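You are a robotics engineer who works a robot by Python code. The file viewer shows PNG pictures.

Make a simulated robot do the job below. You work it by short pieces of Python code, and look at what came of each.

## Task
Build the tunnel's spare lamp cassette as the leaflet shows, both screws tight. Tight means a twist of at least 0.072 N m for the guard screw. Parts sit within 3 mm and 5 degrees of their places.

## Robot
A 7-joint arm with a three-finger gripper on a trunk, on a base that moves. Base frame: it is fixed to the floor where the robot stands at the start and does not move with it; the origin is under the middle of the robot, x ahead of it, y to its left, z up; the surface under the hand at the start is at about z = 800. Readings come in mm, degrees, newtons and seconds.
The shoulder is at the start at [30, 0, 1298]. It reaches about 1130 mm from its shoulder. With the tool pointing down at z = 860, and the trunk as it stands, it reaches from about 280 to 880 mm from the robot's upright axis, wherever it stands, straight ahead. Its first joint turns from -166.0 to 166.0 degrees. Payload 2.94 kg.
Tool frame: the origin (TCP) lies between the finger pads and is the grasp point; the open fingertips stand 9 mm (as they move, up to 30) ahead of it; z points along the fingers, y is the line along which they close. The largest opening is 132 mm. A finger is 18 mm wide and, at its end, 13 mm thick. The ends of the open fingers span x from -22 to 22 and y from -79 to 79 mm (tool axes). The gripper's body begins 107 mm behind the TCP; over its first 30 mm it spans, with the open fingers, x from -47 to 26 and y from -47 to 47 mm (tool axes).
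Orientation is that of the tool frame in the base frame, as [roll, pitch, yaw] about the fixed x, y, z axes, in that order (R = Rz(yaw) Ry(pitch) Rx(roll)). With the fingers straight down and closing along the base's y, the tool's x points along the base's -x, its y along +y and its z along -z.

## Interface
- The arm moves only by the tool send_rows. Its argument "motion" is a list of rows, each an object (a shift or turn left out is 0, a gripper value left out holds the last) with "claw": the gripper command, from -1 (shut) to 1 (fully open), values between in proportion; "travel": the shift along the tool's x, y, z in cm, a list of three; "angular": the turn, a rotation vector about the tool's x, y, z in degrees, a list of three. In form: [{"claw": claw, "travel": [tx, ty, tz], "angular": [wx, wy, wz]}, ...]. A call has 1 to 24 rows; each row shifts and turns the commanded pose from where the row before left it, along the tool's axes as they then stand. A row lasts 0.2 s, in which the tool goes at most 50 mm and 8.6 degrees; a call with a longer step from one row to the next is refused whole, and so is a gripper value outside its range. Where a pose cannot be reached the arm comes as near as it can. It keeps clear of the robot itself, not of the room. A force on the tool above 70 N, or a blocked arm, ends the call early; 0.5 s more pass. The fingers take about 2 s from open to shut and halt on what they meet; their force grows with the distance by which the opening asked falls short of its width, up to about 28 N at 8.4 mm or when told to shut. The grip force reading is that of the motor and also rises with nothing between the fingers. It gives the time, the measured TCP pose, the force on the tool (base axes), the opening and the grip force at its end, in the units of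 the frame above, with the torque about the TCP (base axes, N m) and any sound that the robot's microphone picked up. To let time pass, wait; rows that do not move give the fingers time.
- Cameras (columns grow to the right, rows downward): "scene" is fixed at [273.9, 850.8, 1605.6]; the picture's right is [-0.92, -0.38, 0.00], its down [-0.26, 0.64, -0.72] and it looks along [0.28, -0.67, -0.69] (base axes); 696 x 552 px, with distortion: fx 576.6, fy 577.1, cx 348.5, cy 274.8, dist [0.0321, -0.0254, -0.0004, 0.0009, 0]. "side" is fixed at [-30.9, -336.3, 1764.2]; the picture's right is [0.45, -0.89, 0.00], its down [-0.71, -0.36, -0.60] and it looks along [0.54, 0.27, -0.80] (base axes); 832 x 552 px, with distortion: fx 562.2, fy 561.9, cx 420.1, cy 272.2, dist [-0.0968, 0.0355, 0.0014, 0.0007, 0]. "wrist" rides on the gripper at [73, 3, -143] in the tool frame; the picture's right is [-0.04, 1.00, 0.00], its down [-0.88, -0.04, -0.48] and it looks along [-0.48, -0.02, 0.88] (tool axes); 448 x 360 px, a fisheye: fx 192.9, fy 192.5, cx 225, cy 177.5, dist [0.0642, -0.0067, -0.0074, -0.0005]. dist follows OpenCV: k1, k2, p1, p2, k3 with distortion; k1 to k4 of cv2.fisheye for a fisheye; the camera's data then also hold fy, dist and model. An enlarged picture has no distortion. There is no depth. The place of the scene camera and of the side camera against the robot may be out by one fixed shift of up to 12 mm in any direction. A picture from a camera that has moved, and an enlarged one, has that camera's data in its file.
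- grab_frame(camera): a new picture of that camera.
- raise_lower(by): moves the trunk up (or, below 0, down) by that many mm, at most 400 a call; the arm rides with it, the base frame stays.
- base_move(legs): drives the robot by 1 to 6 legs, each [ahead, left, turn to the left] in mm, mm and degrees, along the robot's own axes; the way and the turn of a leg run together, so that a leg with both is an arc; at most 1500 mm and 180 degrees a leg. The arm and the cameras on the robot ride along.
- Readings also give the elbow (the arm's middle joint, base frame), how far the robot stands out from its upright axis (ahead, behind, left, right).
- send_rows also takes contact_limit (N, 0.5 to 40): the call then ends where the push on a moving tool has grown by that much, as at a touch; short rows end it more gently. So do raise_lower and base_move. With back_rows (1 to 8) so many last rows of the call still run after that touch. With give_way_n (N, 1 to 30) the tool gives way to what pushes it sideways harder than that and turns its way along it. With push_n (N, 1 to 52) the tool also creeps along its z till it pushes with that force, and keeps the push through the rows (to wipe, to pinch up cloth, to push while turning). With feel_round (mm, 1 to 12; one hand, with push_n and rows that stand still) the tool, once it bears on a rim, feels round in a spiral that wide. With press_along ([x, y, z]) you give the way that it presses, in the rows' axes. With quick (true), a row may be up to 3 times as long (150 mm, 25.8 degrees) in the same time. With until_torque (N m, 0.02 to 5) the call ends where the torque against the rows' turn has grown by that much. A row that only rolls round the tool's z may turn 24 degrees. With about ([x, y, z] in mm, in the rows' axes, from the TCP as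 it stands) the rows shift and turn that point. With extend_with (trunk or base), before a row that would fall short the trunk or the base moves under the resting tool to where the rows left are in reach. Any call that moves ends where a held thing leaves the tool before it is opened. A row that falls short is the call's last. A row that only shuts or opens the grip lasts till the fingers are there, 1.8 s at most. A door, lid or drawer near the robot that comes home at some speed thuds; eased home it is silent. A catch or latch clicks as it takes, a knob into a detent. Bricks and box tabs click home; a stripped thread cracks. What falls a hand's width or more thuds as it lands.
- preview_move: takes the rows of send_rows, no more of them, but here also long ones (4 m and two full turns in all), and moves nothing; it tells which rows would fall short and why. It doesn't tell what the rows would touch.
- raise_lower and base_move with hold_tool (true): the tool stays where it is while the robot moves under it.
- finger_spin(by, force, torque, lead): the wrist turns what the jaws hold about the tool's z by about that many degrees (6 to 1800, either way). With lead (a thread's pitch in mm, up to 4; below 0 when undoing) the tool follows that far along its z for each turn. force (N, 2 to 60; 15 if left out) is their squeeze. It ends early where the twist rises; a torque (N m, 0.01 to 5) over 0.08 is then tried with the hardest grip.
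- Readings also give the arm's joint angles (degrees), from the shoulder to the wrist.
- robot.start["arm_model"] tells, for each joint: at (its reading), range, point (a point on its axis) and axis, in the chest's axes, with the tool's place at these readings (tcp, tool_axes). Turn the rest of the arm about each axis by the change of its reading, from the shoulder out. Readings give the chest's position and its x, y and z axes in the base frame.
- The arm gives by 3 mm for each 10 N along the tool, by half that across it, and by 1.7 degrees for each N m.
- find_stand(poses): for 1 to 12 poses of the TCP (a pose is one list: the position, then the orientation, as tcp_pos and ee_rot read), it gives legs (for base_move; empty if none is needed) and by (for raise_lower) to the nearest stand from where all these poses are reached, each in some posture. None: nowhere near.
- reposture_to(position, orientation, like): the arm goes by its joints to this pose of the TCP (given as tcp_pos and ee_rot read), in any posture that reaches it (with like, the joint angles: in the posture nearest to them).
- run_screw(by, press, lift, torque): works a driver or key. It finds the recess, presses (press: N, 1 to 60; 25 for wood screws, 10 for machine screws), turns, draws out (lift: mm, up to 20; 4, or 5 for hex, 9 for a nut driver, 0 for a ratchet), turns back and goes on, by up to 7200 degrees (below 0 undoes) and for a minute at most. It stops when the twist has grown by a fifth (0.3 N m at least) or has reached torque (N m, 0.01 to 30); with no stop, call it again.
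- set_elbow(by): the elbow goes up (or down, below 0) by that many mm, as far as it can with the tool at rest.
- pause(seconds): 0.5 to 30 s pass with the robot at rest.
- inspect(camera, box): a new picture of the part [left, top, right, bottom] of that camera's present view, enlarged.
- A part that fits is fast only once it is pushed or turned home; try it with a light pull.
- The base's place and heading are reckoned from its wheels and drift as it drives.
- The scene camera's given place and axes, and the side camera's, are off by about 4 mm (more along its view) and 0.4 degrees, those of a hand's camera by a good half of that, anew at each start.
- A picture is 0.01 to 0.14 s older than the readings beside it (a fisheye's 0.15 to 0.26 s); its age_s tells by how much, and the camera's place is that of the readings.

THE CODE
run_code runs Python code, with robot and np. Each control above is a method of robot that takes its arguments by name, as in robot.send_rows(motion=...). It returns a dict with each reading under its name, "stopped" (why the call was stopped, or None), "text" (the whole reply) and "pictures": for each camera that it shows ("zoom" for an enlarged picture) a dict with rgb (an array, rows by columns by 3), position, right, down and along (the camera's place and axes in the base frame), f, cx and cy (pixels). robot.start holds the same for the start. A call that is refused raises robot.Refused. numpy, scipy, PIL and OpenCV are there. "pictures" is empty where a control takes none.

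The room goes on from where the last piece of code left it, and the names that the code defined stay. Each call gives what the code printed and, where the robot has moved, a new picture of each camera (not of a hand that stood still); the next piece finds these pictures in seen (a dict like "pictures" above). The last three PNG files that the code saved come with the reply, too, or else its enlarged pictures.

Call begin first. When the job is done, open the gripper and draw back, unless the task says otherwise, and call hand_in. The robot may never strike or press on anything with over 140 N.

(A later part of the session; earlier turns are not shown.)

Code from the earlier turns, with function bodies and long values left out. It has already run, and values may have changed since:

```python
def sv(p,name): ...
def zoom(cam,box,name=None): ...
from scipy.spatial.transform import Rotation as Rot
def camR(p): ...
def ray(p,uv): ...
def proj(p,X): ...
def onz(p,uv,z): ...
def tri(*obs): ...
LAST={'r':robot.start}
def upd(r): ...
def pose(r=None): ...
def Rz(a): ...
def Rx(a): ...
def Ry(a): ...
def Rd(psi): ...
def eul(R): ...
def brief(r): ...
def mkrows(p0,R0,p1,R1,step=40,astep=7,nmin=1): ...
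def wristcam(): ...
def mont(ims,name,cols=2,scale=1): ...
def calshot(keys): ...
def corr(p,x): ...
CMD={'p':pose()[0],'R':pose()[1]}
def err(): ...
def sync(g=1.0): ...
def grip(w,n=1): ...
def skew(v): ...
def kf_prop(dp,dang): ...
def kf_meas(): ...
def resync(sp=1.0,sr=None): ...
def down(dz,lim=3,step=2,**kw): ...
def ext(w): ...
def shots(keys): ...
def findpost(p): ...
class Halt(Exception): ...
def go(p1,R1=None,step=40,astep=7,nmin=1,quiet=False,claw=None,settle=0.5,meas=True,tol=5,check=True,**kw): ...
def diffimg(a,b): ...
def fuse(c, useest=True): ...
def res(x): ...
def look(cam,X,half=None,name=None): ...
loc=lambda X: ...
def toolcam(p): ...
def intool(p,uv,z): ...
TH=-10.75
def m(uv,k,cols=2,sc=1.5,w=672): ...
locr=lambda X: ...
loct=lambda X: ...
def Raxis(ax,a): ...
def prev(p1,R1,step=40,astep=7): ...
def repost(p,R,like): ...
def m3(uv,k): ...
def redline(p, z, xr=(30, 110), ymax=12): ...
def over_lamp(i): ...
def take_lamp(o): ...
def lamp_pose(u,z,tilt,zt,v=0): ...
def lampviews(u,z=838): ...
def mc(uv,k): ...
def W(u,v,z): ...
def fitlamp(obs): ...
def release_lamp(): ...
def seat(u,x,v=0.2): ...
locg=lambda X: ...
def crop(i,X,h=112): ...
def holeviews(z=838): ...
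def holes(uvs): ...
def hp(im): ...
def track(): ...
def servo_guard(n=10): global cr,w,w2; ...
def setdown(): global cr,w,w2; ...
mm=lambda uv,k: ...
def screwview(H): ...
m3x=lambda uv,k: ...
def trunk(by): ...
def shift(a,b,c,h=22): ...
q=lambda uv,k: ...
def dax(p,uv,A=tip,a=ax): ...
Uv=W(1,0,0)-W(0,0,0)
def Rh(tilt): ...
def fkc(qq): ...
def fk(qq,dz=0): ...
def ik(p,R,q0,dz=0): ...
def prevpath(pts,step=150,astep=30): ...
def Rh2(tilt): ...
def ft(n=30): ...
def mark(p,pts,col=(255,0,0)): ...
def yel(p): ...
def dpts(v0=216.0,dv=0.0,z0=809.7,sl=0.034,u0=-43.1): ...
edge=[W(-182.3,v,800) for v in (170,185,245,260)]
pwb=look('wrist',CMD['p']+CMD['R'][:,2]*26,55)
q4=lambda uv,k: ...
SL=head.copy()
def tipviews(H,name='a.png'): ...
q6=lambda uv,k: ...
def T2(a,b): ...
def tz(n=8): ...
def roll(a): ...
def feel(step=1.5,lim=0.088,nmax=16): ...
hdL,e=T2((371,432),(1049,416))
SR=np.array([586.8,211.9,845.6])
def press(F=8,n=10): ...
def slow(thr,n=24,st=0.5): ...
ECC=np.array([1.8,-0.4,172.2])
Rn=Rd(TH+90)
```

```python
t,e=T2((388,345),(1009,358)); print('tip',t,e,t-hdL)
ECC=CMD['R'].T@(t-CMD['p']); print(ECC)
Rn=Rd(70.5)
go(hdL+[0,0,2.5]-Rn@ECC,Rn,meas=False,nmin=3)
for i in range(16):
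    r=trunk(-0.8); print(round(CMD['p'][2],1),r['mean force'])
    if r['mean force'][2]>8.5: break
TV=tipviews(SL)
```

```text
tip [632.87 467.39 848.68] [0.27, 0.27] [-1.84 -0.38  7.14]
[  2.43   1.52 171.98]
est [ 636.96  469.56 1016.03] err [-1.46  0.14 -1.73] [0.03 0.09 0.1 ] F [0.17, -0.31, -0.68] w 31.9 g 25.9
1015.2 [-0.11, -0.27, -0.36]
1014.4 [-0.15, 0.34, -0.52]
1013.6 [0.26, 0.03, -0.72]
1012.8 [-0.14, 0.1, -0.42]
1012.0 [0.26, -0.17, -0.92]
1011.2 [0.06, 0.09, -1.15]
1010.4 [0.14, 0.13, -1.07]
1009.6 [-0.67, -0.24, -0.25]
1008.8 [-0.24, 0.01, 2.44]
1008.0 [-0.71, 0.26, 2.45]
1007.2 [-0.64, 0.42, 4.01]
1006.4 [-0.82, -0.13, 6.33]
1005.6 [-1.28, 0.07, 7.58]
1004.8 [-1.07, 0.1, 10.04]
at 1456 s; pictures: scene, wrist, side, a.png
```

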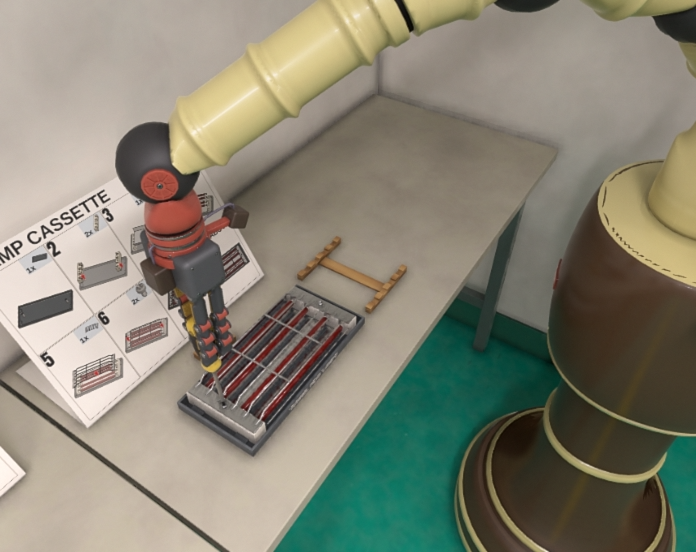

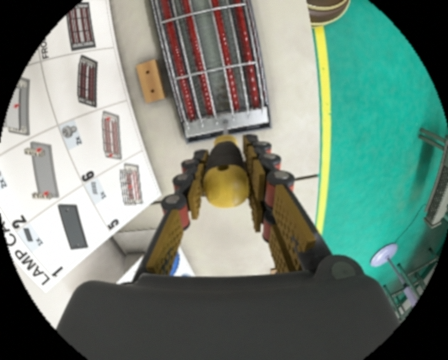

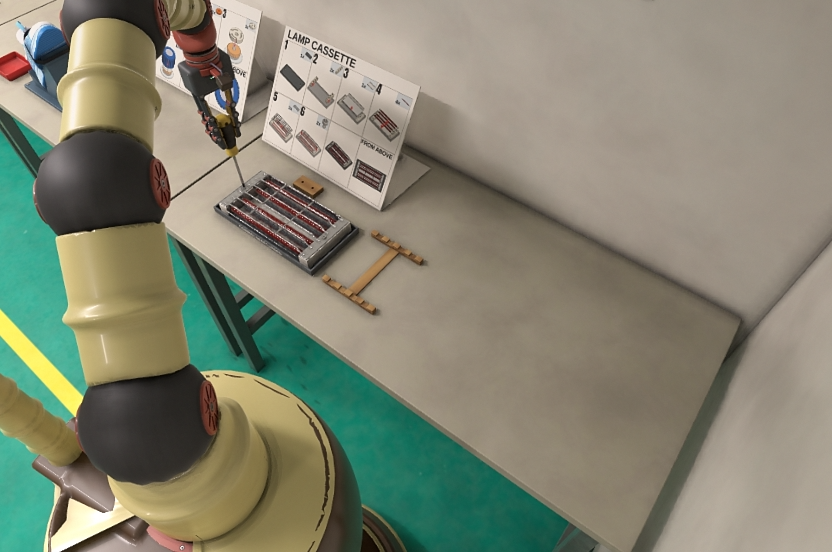

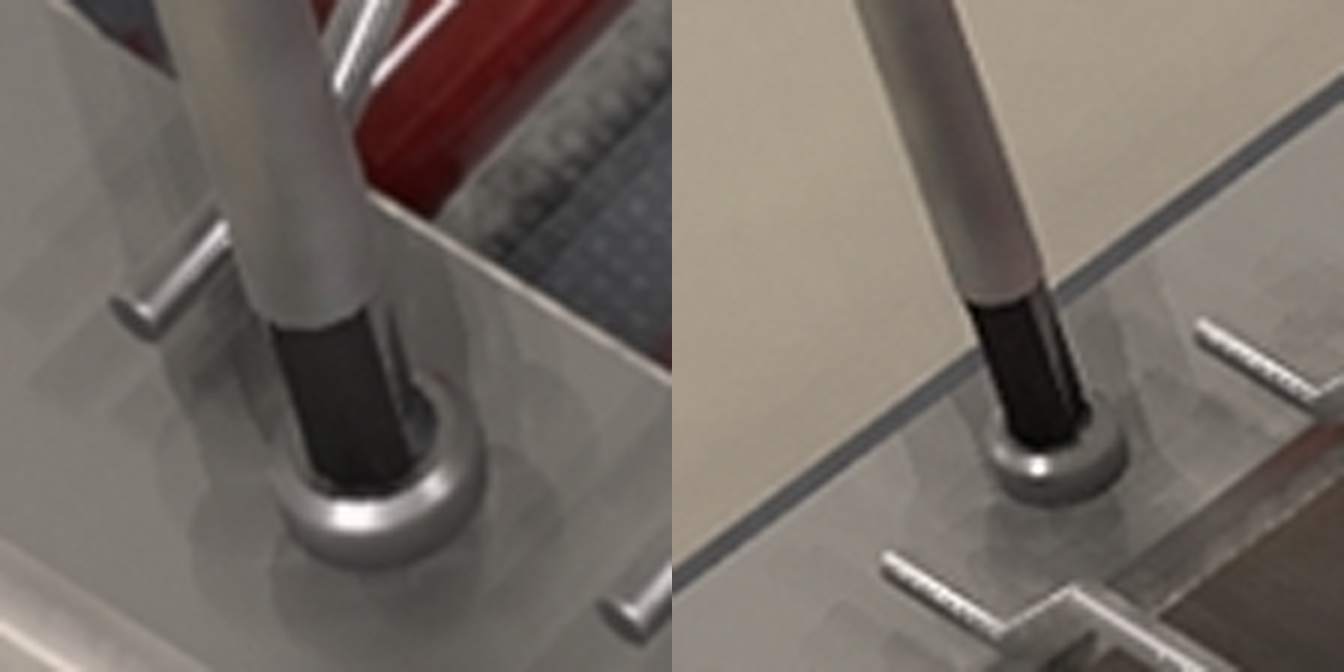

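```python
T_,F_,j=tz(14); print(T_.round(3),F_,j)
r=slow(0.095,n=14,st=0.8)
T_,F_,j=tz(4); print(T_.round(3),F_,j)
```

```text
[-0.01  0.2  -0.01] [-1.16  0.13  9.57] -33.3
thr 0.095 J7 -33.3 -> -27.5 Tz 0.04 F [-2.4, 0.2, 1.8] | stopped in row 9: the torque grew by the amount asked; the commanded pose is now the measured one []
[-0.03  0.03  0.04] [-0.28 -0.03  0.85] -27.3
at 1468 s; pictures: scene, wrist, side
```

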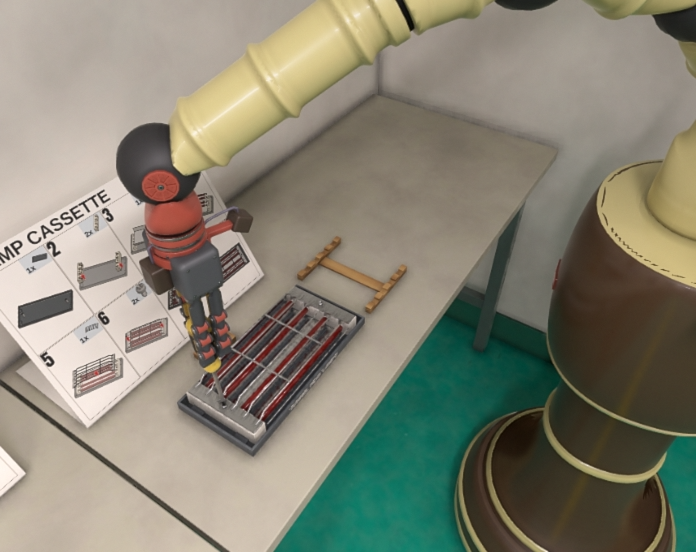

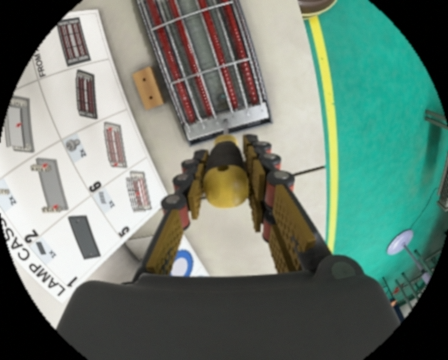

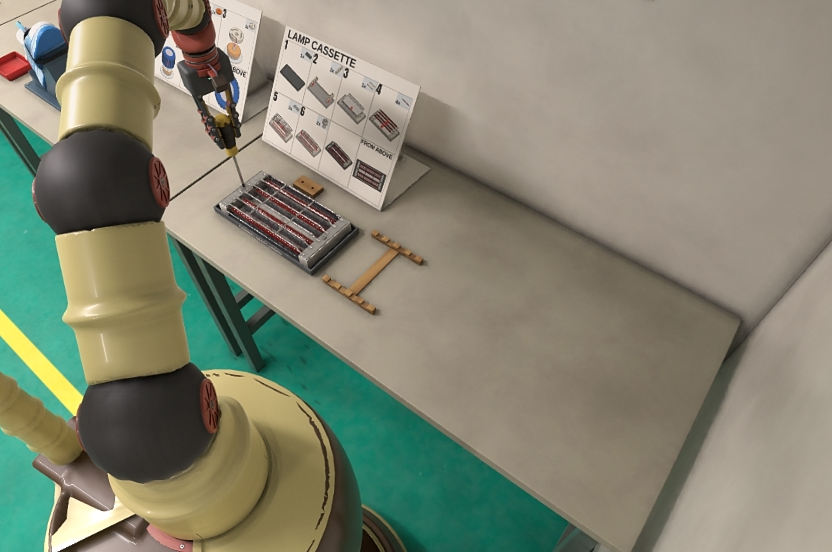

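```python
roll(-2.0); trunk(6); trunk(10); resync(1.0,0.2)
TV=tipviews(SL,'b.png')
go(CMD['p']+[0,0,50],quiet=True)
go(W(-135,216,1120),Rd(TH+135),step=25,astep=5)
go(W(-135,216,1180),Rh(90),step=25,astep=5)
dz=-194-LAST['r']['trunk travel left (down, up)'][0]; print(dz)
trunk(-min(dz,105)); resync(1.0)
for p,R in [(W(-135,216,1080),Rh(90)),(W(-160,216,1060),Rh(60)),(W(-190,216,1020),Rh(30)),(W(-219,216,980),Rh(3.2))]:
    go(p,R,step=20,astep=4); print(LAST['r']['joint angles'])
go(W(-219,216,850),step=15)
pw=look('wrist',CMD['p']+CMD['R'][:,2]*26,55)
Xt=CMD['p']+CMD['R']@ECC
TV=[crop(look('scene',Xt,58),Xt,56),crop(look('side',Xt,69),Xt,56)]; mont(TV,'a.png',2,6)
mont([pwb,pw],'c.png',2,1.4)
```

```text
est [ 518.2   577.31 1120.43] err [-1.06  0.92  0.8 ] [ 0.08  0.06 -0.05] F [-0.43, -0.03, -1.05] w 31.9 g 25.2
est [ 518.74  576.53 1180.06] err [ 0.34 -0.78  0.1 ] [ 0.1  -0.02  0.25] F [-0.25, -0.19, -0.7] w 31.9 g 25.3
133.0
est [ 519.11  576.83 1079.63] err [ 0.74 -0.08 -0.6 ] [ 0.08 -0.12  0.15] F [-0.21, 0.24, -1.14] w 31.9 g 25.8
[-49.6, 37.7, 15.1, 54.7, 0.1, 72.1, -119.8]
est [ 494.09  581.53 1060.32] err [ 0.   -0.04  0.8 ] [0.12 0.18 0.1 ] F [0.26, 0.37, -0.41] w 31.9 g 25.7
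[-61.2, 26.8, 25.0, 67.4, -34.9, 55.6, -89.3]
est [ 464.66  587.47 1019.39] err [ 0.07  1.16 -2.  ] [ 0.03 -0.11  0.34] F [-0.04, 0.36, -1.03] w 31.9 g 25.7
[-71.9, 28.7, 36.1, 68.8, -72.0, 64.7, -52.1]
est [436.36 592.46 980.1 ] err [ 0.86 -0.35  0.4 ] [ 0.18 -0.04  0.24] F [-0.26, 0.29, -0.85] w 31.9 g 25.7
[-77.4, 41.9, 40.6, 62.0, -90.0, 86.2, -34.9]
est [436.25 592.56 849.89] err [ 0.36 -0.05 -0.4 ] [ 0.16 -0.03  0.31] F [0.03, -0.22, -0.68] w 31.9 g 25.7
at 1494 s; pictures: scene, wrist, side, b.png, a.png, c.png
```

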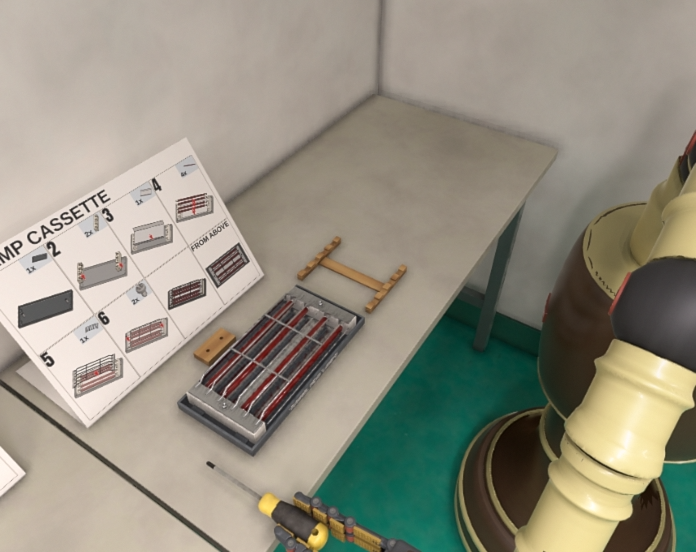

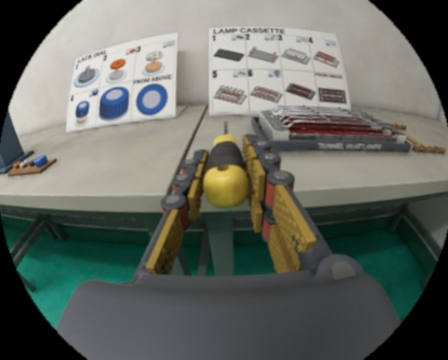

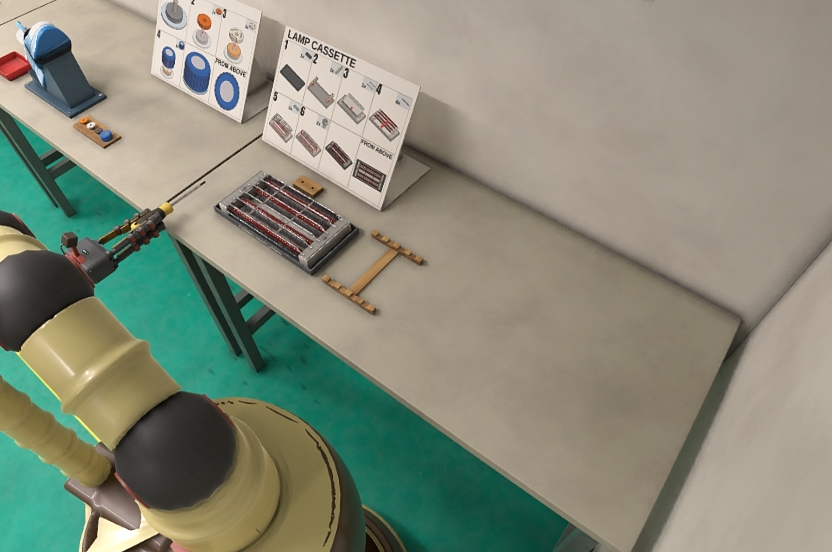

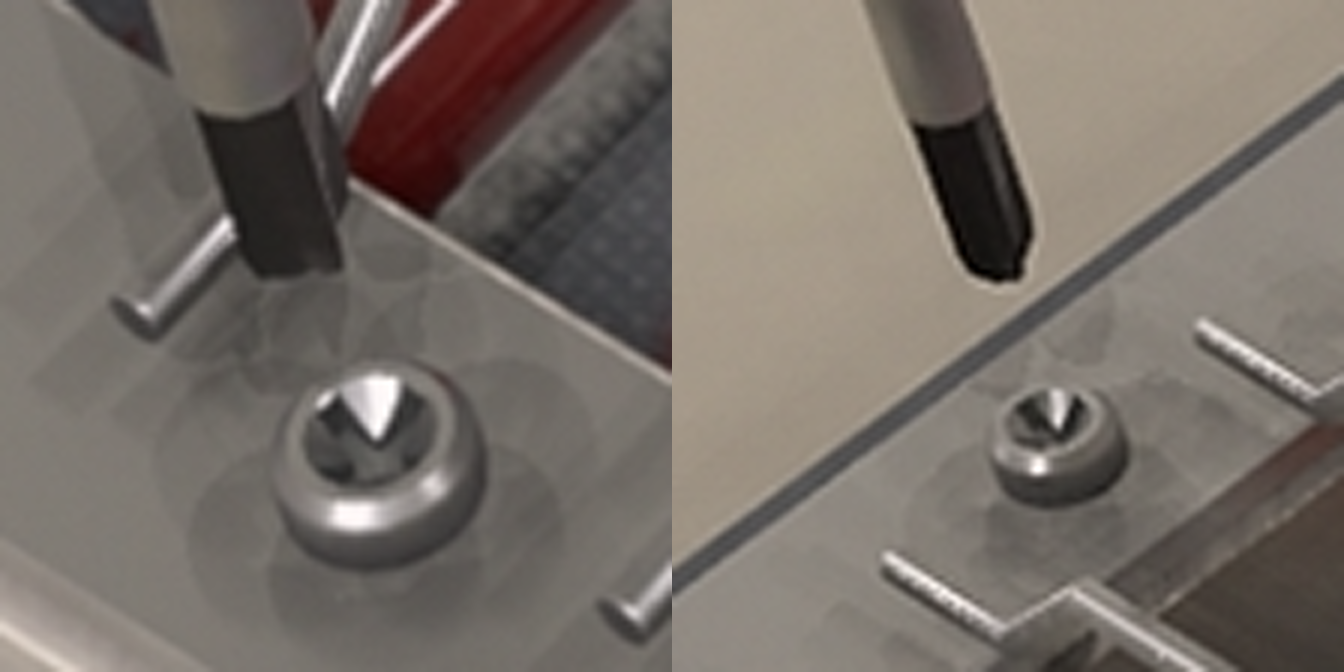

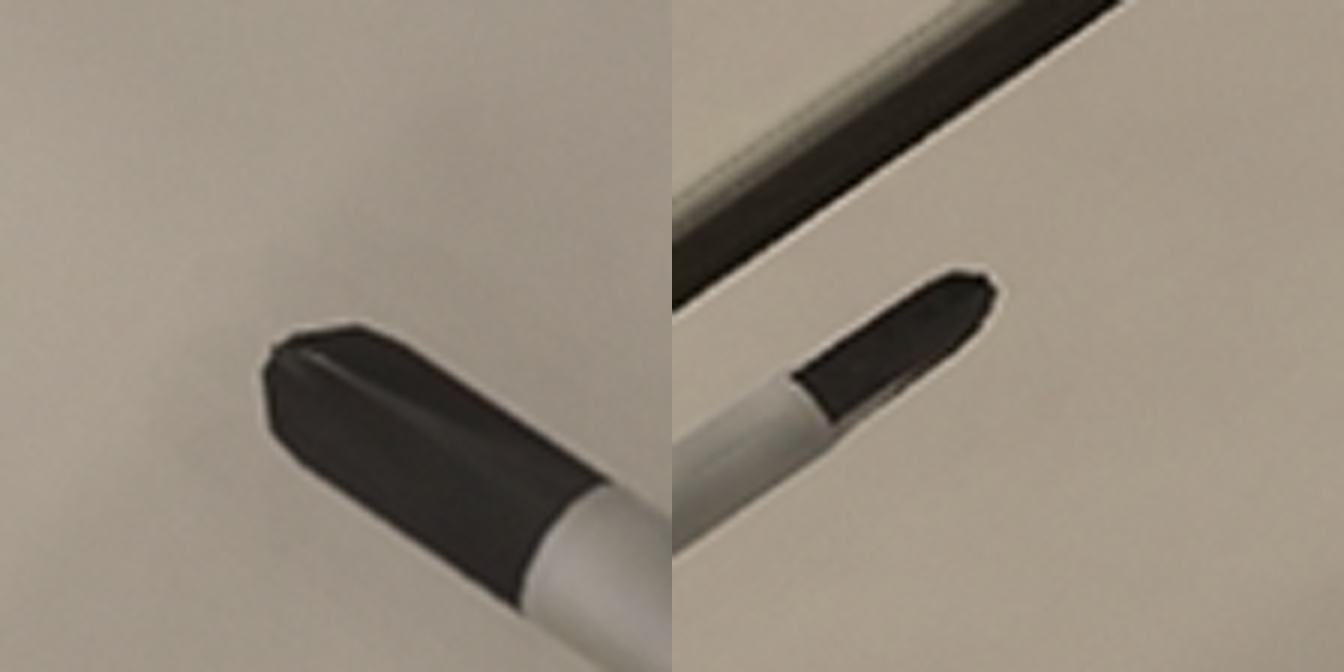

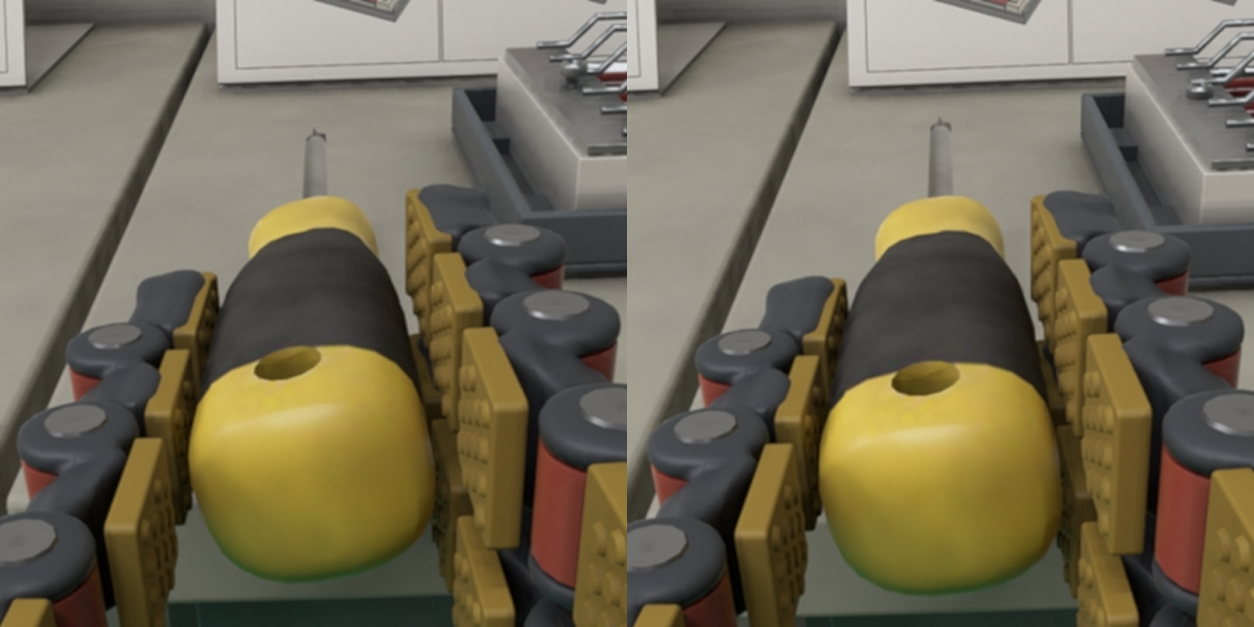

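```python
t,e=T2((268,358),(991,281)); print('tip',loct(t),e,'TCP',loct(CMD['p']),'dz',t[2]-CMD['p'][2])
dzt=t[2]-CMD['p'][2]; tilt=3.2+np.degrees((dzt+6.0)/172); print('tilt',tilt)
Rp=Rh(tilt)@Rot.from_rotvec([0,0,-4.0],degrees=True).as_matrix()
go(W(-217.5,216,832),Rp,step=6)
go(W(-216.8,216,819.5),step=2,contact_limit=3)
for i in range(8):
    r=trunk(-0.8); print(CMD['p'][2].round(1),r['mean force'],r['wrist_torque'])
    if r['mean force'][2]>0.2: break
X=W(-170,215,815)
pw=look('wrist',W(-190,215,815),55); ps=look('scene',X,70); pd=look('side',X,80)
mont([ps,pd,pw],'a.png',2,1)
```

```text
tip [-45.9  217.63 845.16] [0.46, 0.46] TCP [-218.89  216.03  849.89] dz -4.730833410043942
tilt 3.6227784250203072
est [437.57 592.33 832.11] err [-0.01  0.23  0.5 ] [ 0.01  0.14 -0.08] F [-0.03, -0.29, -1.1] w 31.9 g 25.2
est [438.29 592.36 819.63] err [0.   1.06 0.7 ] [ 0.07  0.04 -0.07] F [0.15, 0.34, -0.92] w 31.9 g 25.7
818.8 [0.34, 0.08, -0.9] [-0.01, 0.04, 0.01]
818.0 [0.18, -0.06, -0.78] [0.02, 0.03, 0.02]
817.2 [0.24, 0.29, -0.54] [0.02, 0.08, -0.03]
816.4 [-0.19, -0.15, -1.02] [0.0, 0.03, -0.02]
815.6 [0.32, -0.19, -0.95] [0.01, 0.06, 0.03]
814.8 [-0.1, -0.23, -0.7] [0.03, 0.07, 0.03]
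814.0 [-0.01, -0.9, 2.49] [-0.05, -0.1, -0.02]
at 1507 s; pictures: scene, wrist, side, a.png
```

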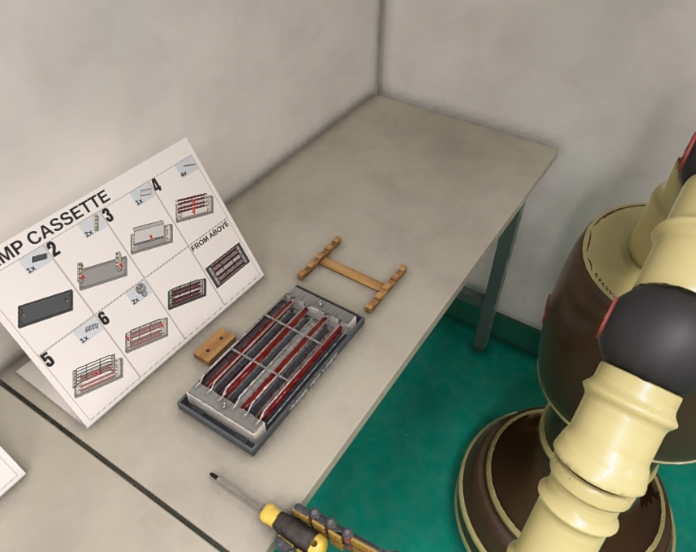

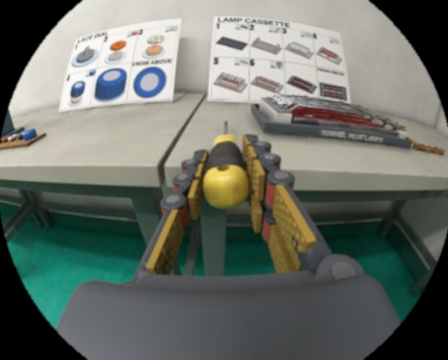

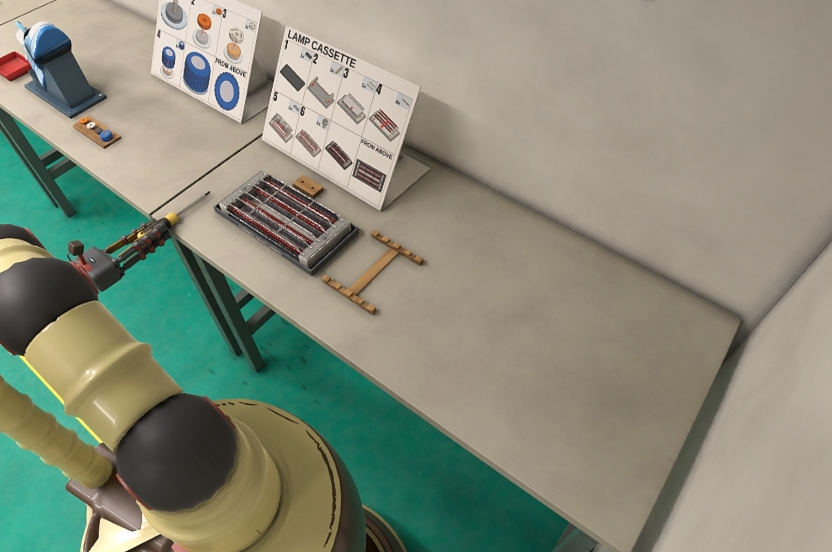

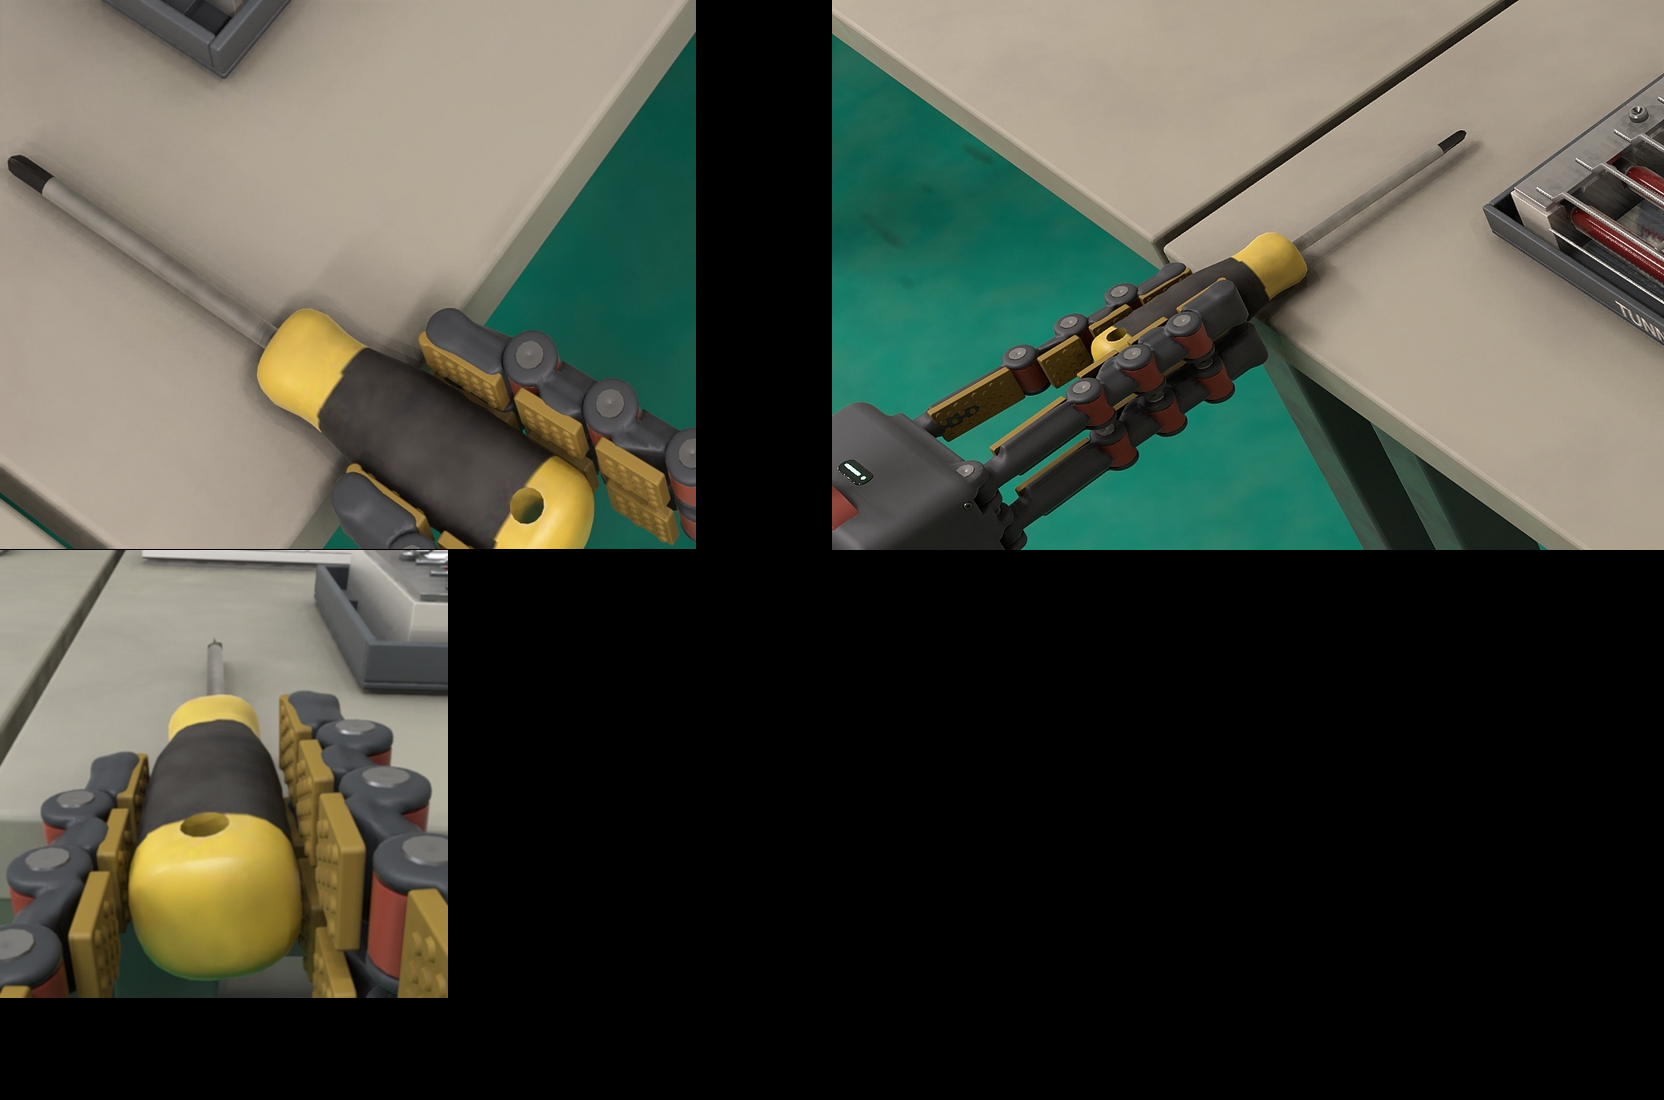

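```python
r=trunk(0.4); brief(r)
for w_ in (27,31,34.5): grip(w_)
upd(robot.pause(seconds=1.5)); pa=look('scene',X,70)
grip(41); upd(robot.pause(seconds=2)); pb=look('scene',X,70); upd(robot.pause(seconds=3)); pc=look('scene',X,70)
mont([ps,pa,pb,pc],'a.png',2,1)
```

```text
t 1507.7 p [438.1, 593.2, 815.7] rot [131.6, -84.6, 37.6] F [-0.7, -0.2, 0.7] T [-0.01, -0.09, -0.01] w 31.9 g 25.6 stop None
    mean force: [-0.81, -0.23, 1.36]
t 1508.2 p [438.1, 593.1, 815.7] rot [131.1, -84.6, 38.1] F [-1.9, 0.9, 0.5] T [0.0, -0.03, 0.04] w 31.9 g 14.0 stop None
    mean force: [-1.0, 0.48, 1.51] | joints allow a turn about the tool's z of: [220.0, -140.0]
t 1508.7 p [437.8, 592.7, 815.6] rot [130.9, -84.6, 38.3] F [1.4, 1.1, 0.5] T [0.02, -0.02, 0.0] w 31.9 g 3.9 stop None
    mean force: [-0.61, 0.51, 0.85] | joints allow a turn about the tool's z of: [220.0, -140.0]
t 1509.6 p [439.4, 591.5, 814.6] rot [130.7, -84.5, 38.7] F [0.2, 0.8, -0.3] T [-0.01, 0.03, -0.01] w 34.0 g 0.1 stop None
    mean force: [0.17, -0.06, -0.33] | joints allow a turn about the tool's z of: [220.0, -140.0]
t 1511.8 p [439.8, 591.3, 814.4] rot [130.5, -84.4, 38.8] F [0.2, -0.7, 0.6] T [0.03, 0.02, -0.01] w 41.1 g 0.1 stop None
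    mean force: [-0.03, 0.15, 0.04] | joints allow a turn about the tool's z of: [220.0, -140.0]
at 1517 s; pictures: scene, wrist, side, a.png
```

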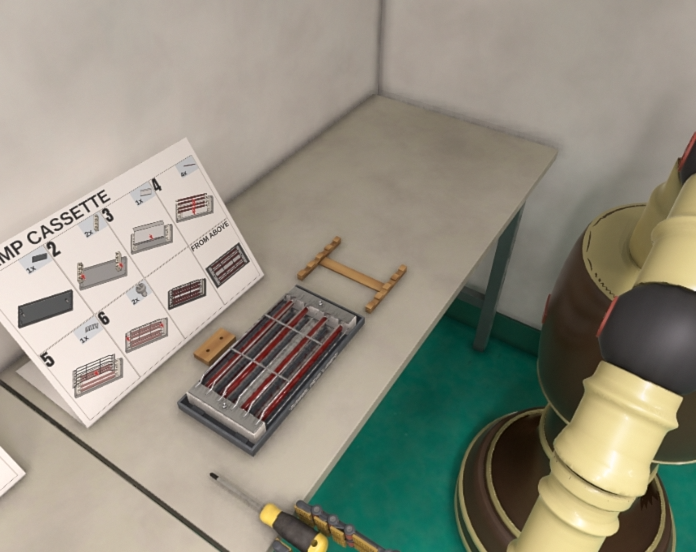

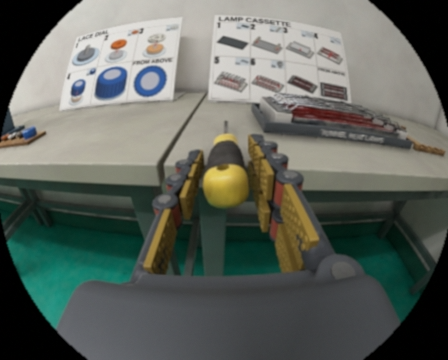

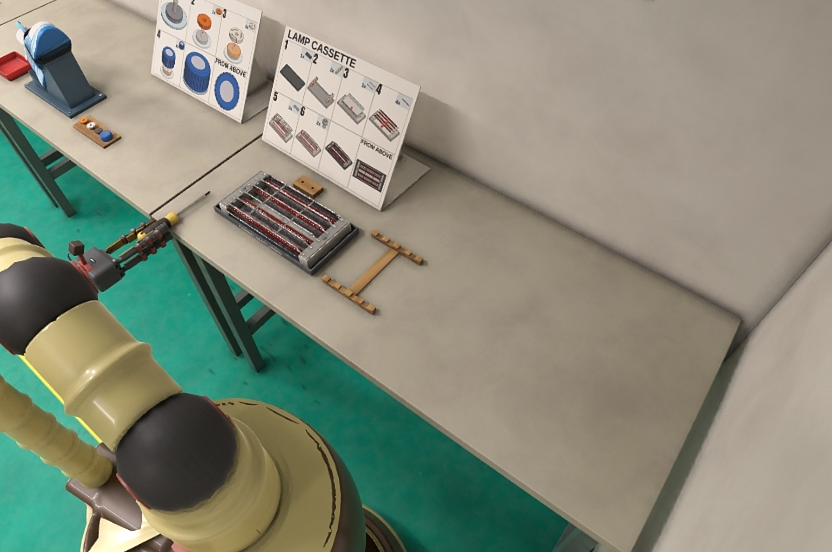

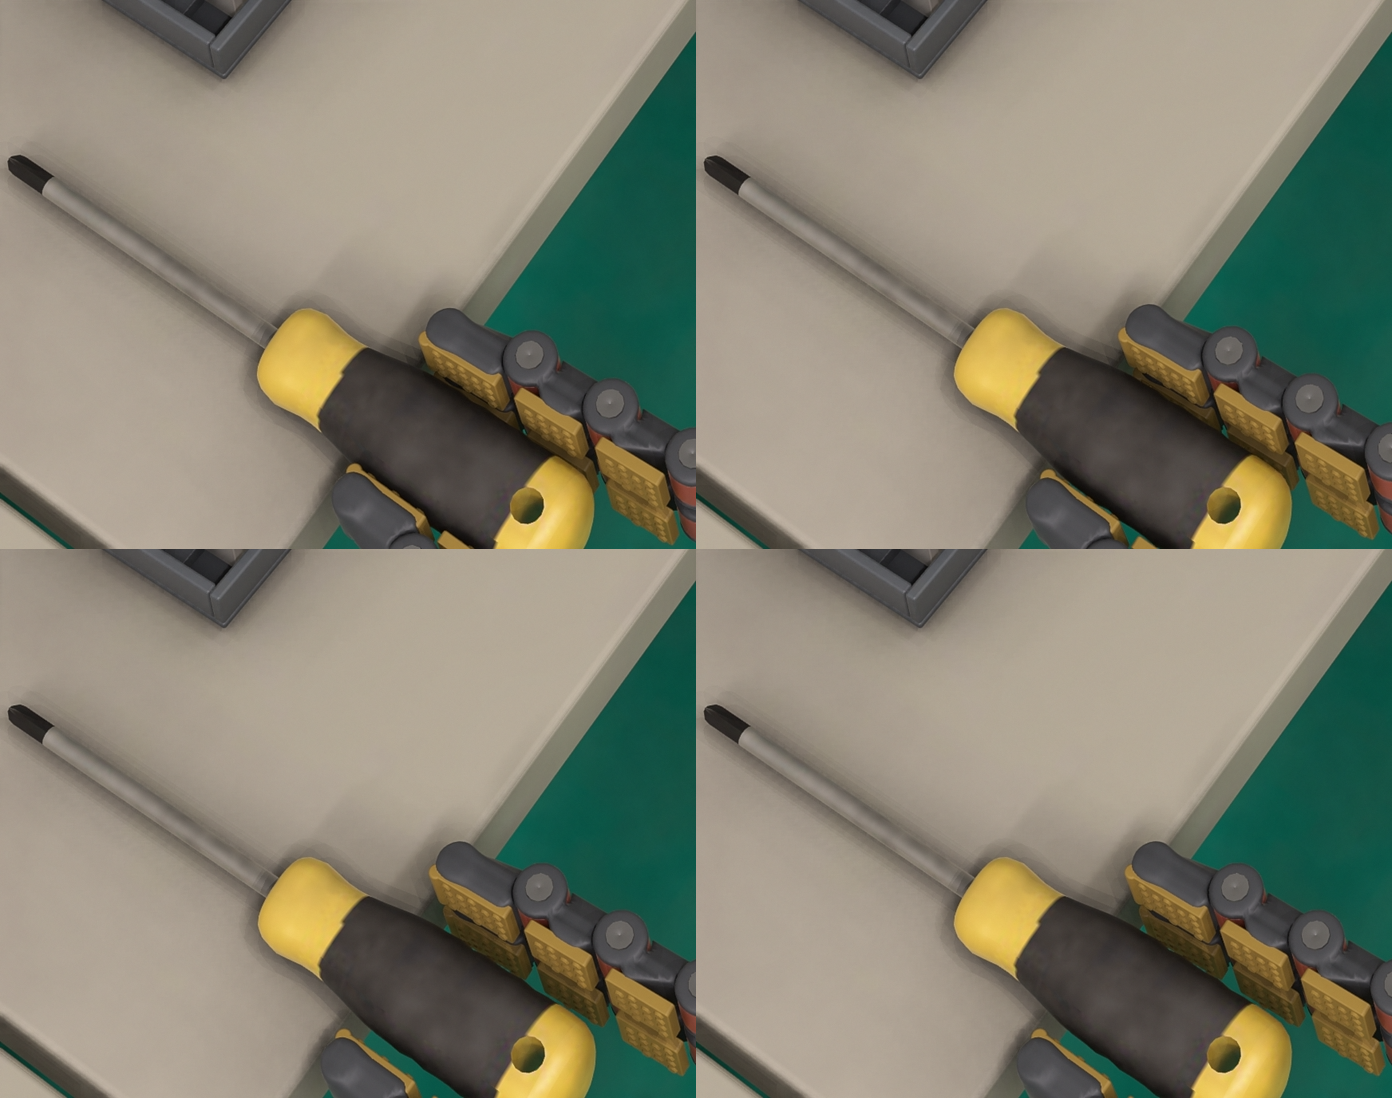

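```python
grip(60)
go(W(-226,216,815),step=3,contact_limit=3)
go(W(-226,216,865),step=6)
go(W(-222,216,910),Rh(3.2),step=15)
for p,R in [(W(-200,215,930),Rh(30)),(W(-170,215,950),Rh(60)),(W(-150,215,975),Rh(90))]: go(p,R,quiet=True)
go(W(-170,215,960),Rd(TH+90),quiet=True); go(W(-213.5,215.5,930),Rd(TH),quiet=True)
go(W(-213.5,215.5,885),step=15)
pw=look('wrist',W(-200,215,816),60); pw2=look('wrist',W(-60,215,811),30)
mont([mark(pw,dpts(215.5,0.0,u0=-43.8)+edge),mark(pw2,dpts(215.5,0.0,u0=-43.8))],'a.png',2,1.8)
print(LAST['r']['joint angles'])
```

```text
t 1517.7 p [438.3, 591.6, 816.8] rot [135.4, -84.4, 33.9] F [-0.6, 0.0, 0.3] T [0.0, -0.02, 0.01] w 60.1 g 0.0 stop None
    mean force: [0.01, -0.48, 0.07] | joints allow a turn about the tool's z of: [220.0, -140.0]
est [429.31 593.9  815.15] err [0.64 0.25 0.9 ] [0.12 0.33 0.13] F [0.1, 0.0, -0.47] w 60.1 g 0.1
est [429.31 593.55 865.  ] err [ 0.34 -2.05  0.  ] [0.1  0.3  0.12] F [-0.01, 0.48, -0.03] w 60.1 g 0.1
est [433.05 592.95 910.25] err [-0.99 -1.11  1.8 ] [ 0.17 -0.04  0.25] F [-0.07, 0.13, -0.25] w 60.1 g 0.0
est [440.74 590.91 885.33] err [-2.75 -0.43  1.3 ] [-0.01 -0.08  0.1 ] F [0.15, -0.08, 0.07] w 60.1 g 0.2
[-55.3, 40.5, 23.3, 65.2, -0.1, 50.7, 65.9]
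at 1539 s; pictures: scene, wrist, side, a.png
```

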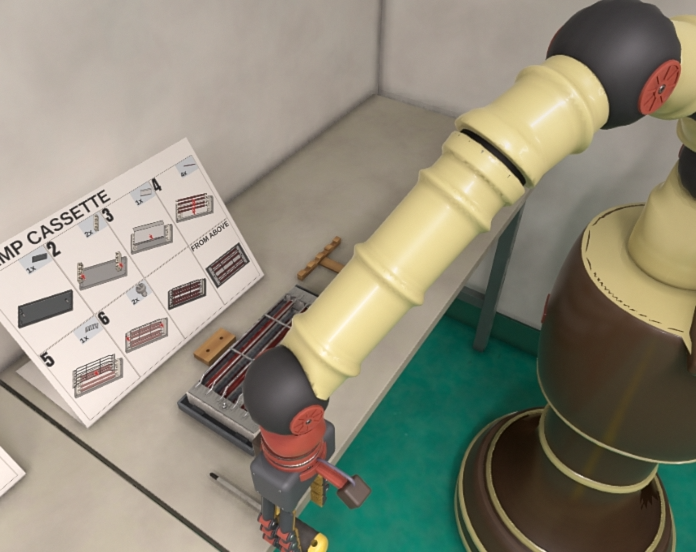

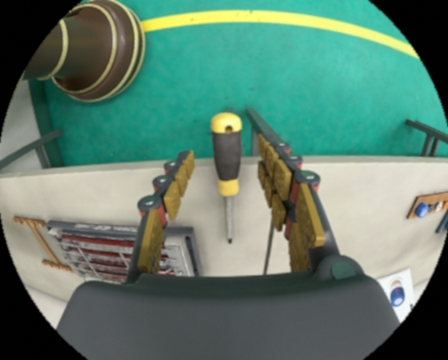

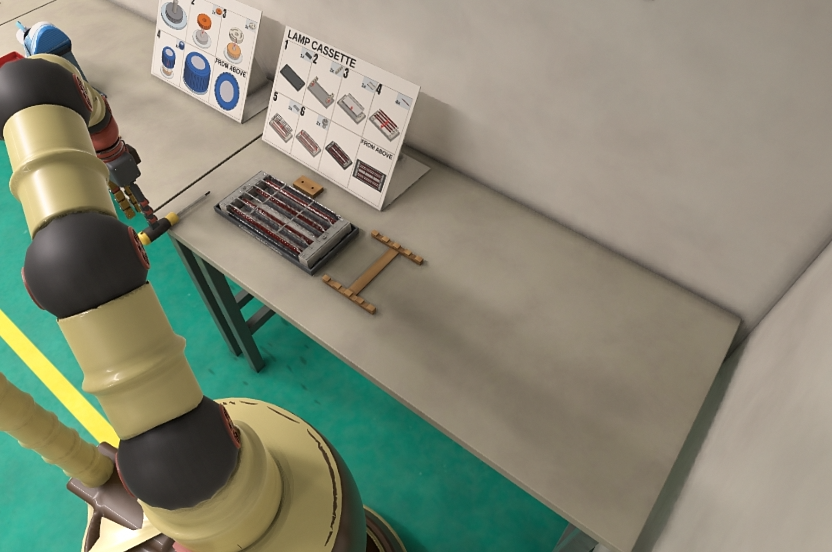

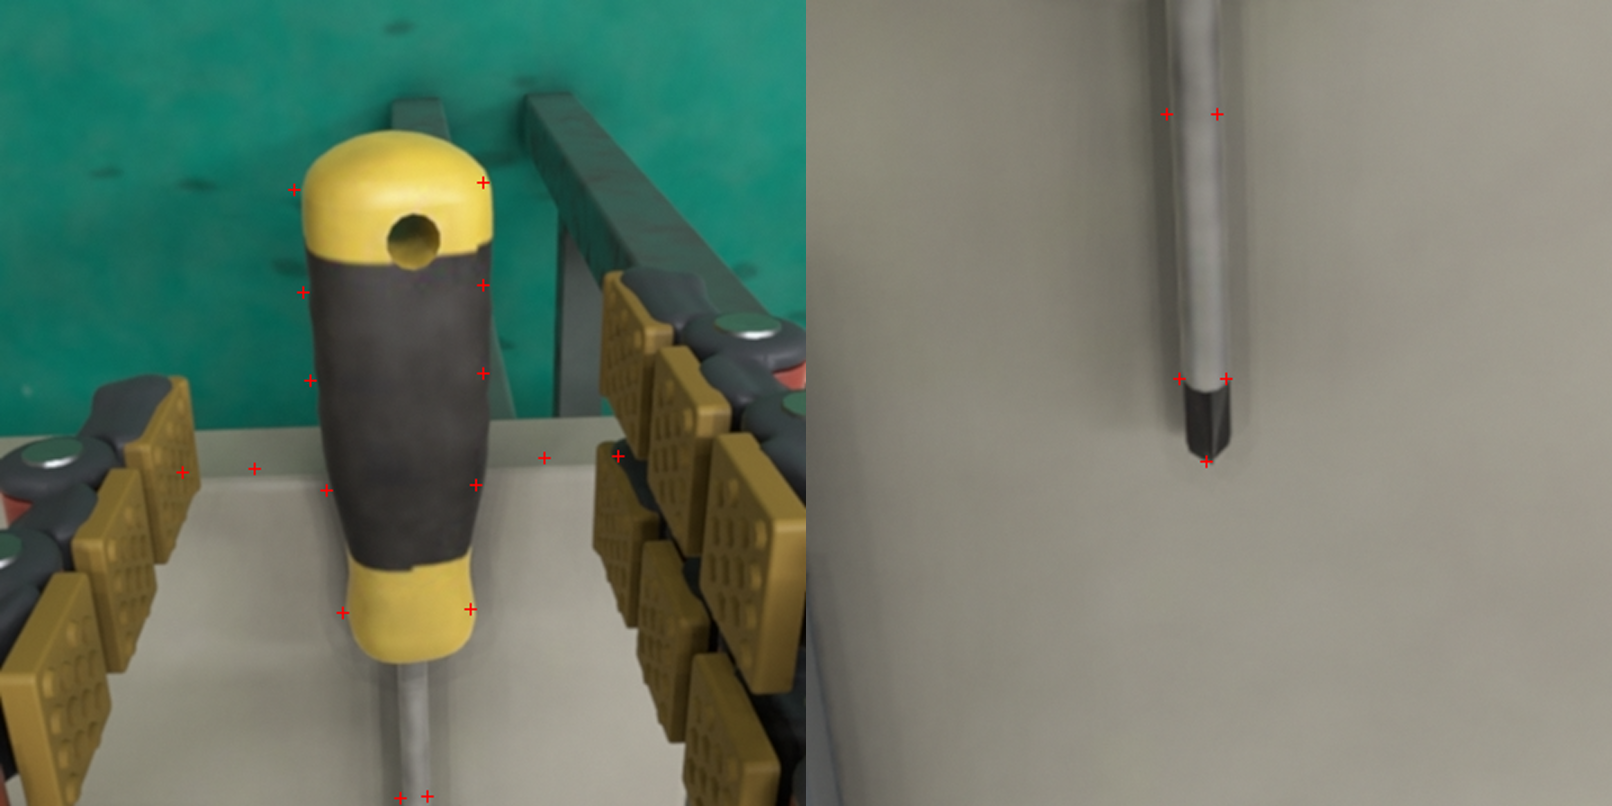

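```python
Rg=Rd(TH-0.35)
go(W(-213.8,216.6,850),Rg,step=10)
grip(44)
go(W(-213.8,216.6,834.5),step=3,contact_limit=3)
for w_ in (38,33,29,24): grip(w_)
upd(robot.pause(seconds=0.5)); brief(LAST['r'])
w0=look('wrist',CMD['p']+[0,0,-18]+Uv*60,75)
trunk(3); brief(LAST['r'])
go(CMD['p']+[0,0,15],step=4)
w1=look('wrist',CMD['p']+[0,0,-18]+Uv*60,75)
mont([w0,w1],'a.png',2,1.5)
```

```text
est [441.15 591.53 850.15] err [-0.96 -2.87  0.7 ] [-0.1   0.02  0.1 ] F [0.15, -0.05, -0.02] w 60.1 g 0.1
t 1541.5 p [442.5, 592.6, 851.3] rot [-179.8, 0.0, 169.0] F [0.3, 0.7, -0.8] T [-0.02, 0.02, -0.03] w 44.1 g 0.1 stop None
    mean force: [0.17, -0.21, 0.26] | joints allow a turn about the tool's z of: [100.0, -230.0]
est [441.38 592.48 834.36] err [ 0.14  1.83 -0.8 ] [-0.16  0.03  0.08] F [-0.01, -0.2, 0.03] w 44.1 g 0.0
t 1545.2 p [441.9, 594.4, 833.4] rot [-179.9, 0.3, 169.0] F [0.3, 0.0, 0.0] T [-0.01, -0.01, 0.0] w 38.1 g 0.0 stop None
    mean force: [-0.06, -0.06, -0.01] | joints allow a turn about the tool's z of: [100.0, -230.0]
t 1546.0 p [441.7, 593.9, 833.3] rot [-179.9, 0.0, 169.0] F [-0.4, 0.3, -0.1] T [-0.01, 0.02, -0.01] w 33.7 g 1.1 stop None
    mean force: [-0.05, -0.32, -0.05] | joints allow a turn about the tool's z of: [100.0, -230.0]
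t 1546.6 p [441.8, 594.3, 833.3] rot [-179.8, -0.1, 168.9] F [-0.8, -1.1, 0.3] T [-0.01, -0.01, -0.08] w 33.7 g 11.7 stop None
    mean force: [-0.37, -0.85, 0.45] | joints allow a turn about the tool's z of: [100.0, -230.0]
t 1547.4 p [441.7, 594.0, 833.2] rot [-179.9, 0.1, 168.8] F [0.2, 0.3, 0.0] T [0.03, 0.03, 0.03] w 33.7 g 26.9 stop None
    mean force: [0.15, 0.14, 0.19] | joints allow a turn about the tool's z of: [100.0, -230.0]
t 1547.9 p [441.6, 593.9, 833.2] rot [-179.9, 0.1, 168.8] F [-0.1, 0.8, 0.3] T [0.03, 0.0, 0.06] w 33.7 g 27.1 stop None
    mean force: [0.03, 0.17, -0.14]
t 1549.2 p [441.6, 593.1, 837.8] rot [-179.9, 0.0, 168.8] F [-0.2, 0.3, -2.0] T [0.03, 0.08, 0.01] w 33.7 g 26.7 stop None
    mean force: [-0.27, -0.06, -0.69]
est [441.31 592.6  852.43] err [-0.48  0.82  0.44] [-0.06  0.01 -0.13] F [0.16, 0.12, -1.0] w 33.7 g 26.1
at 1551 s; pictures: scene, wrist, side, a.png
```

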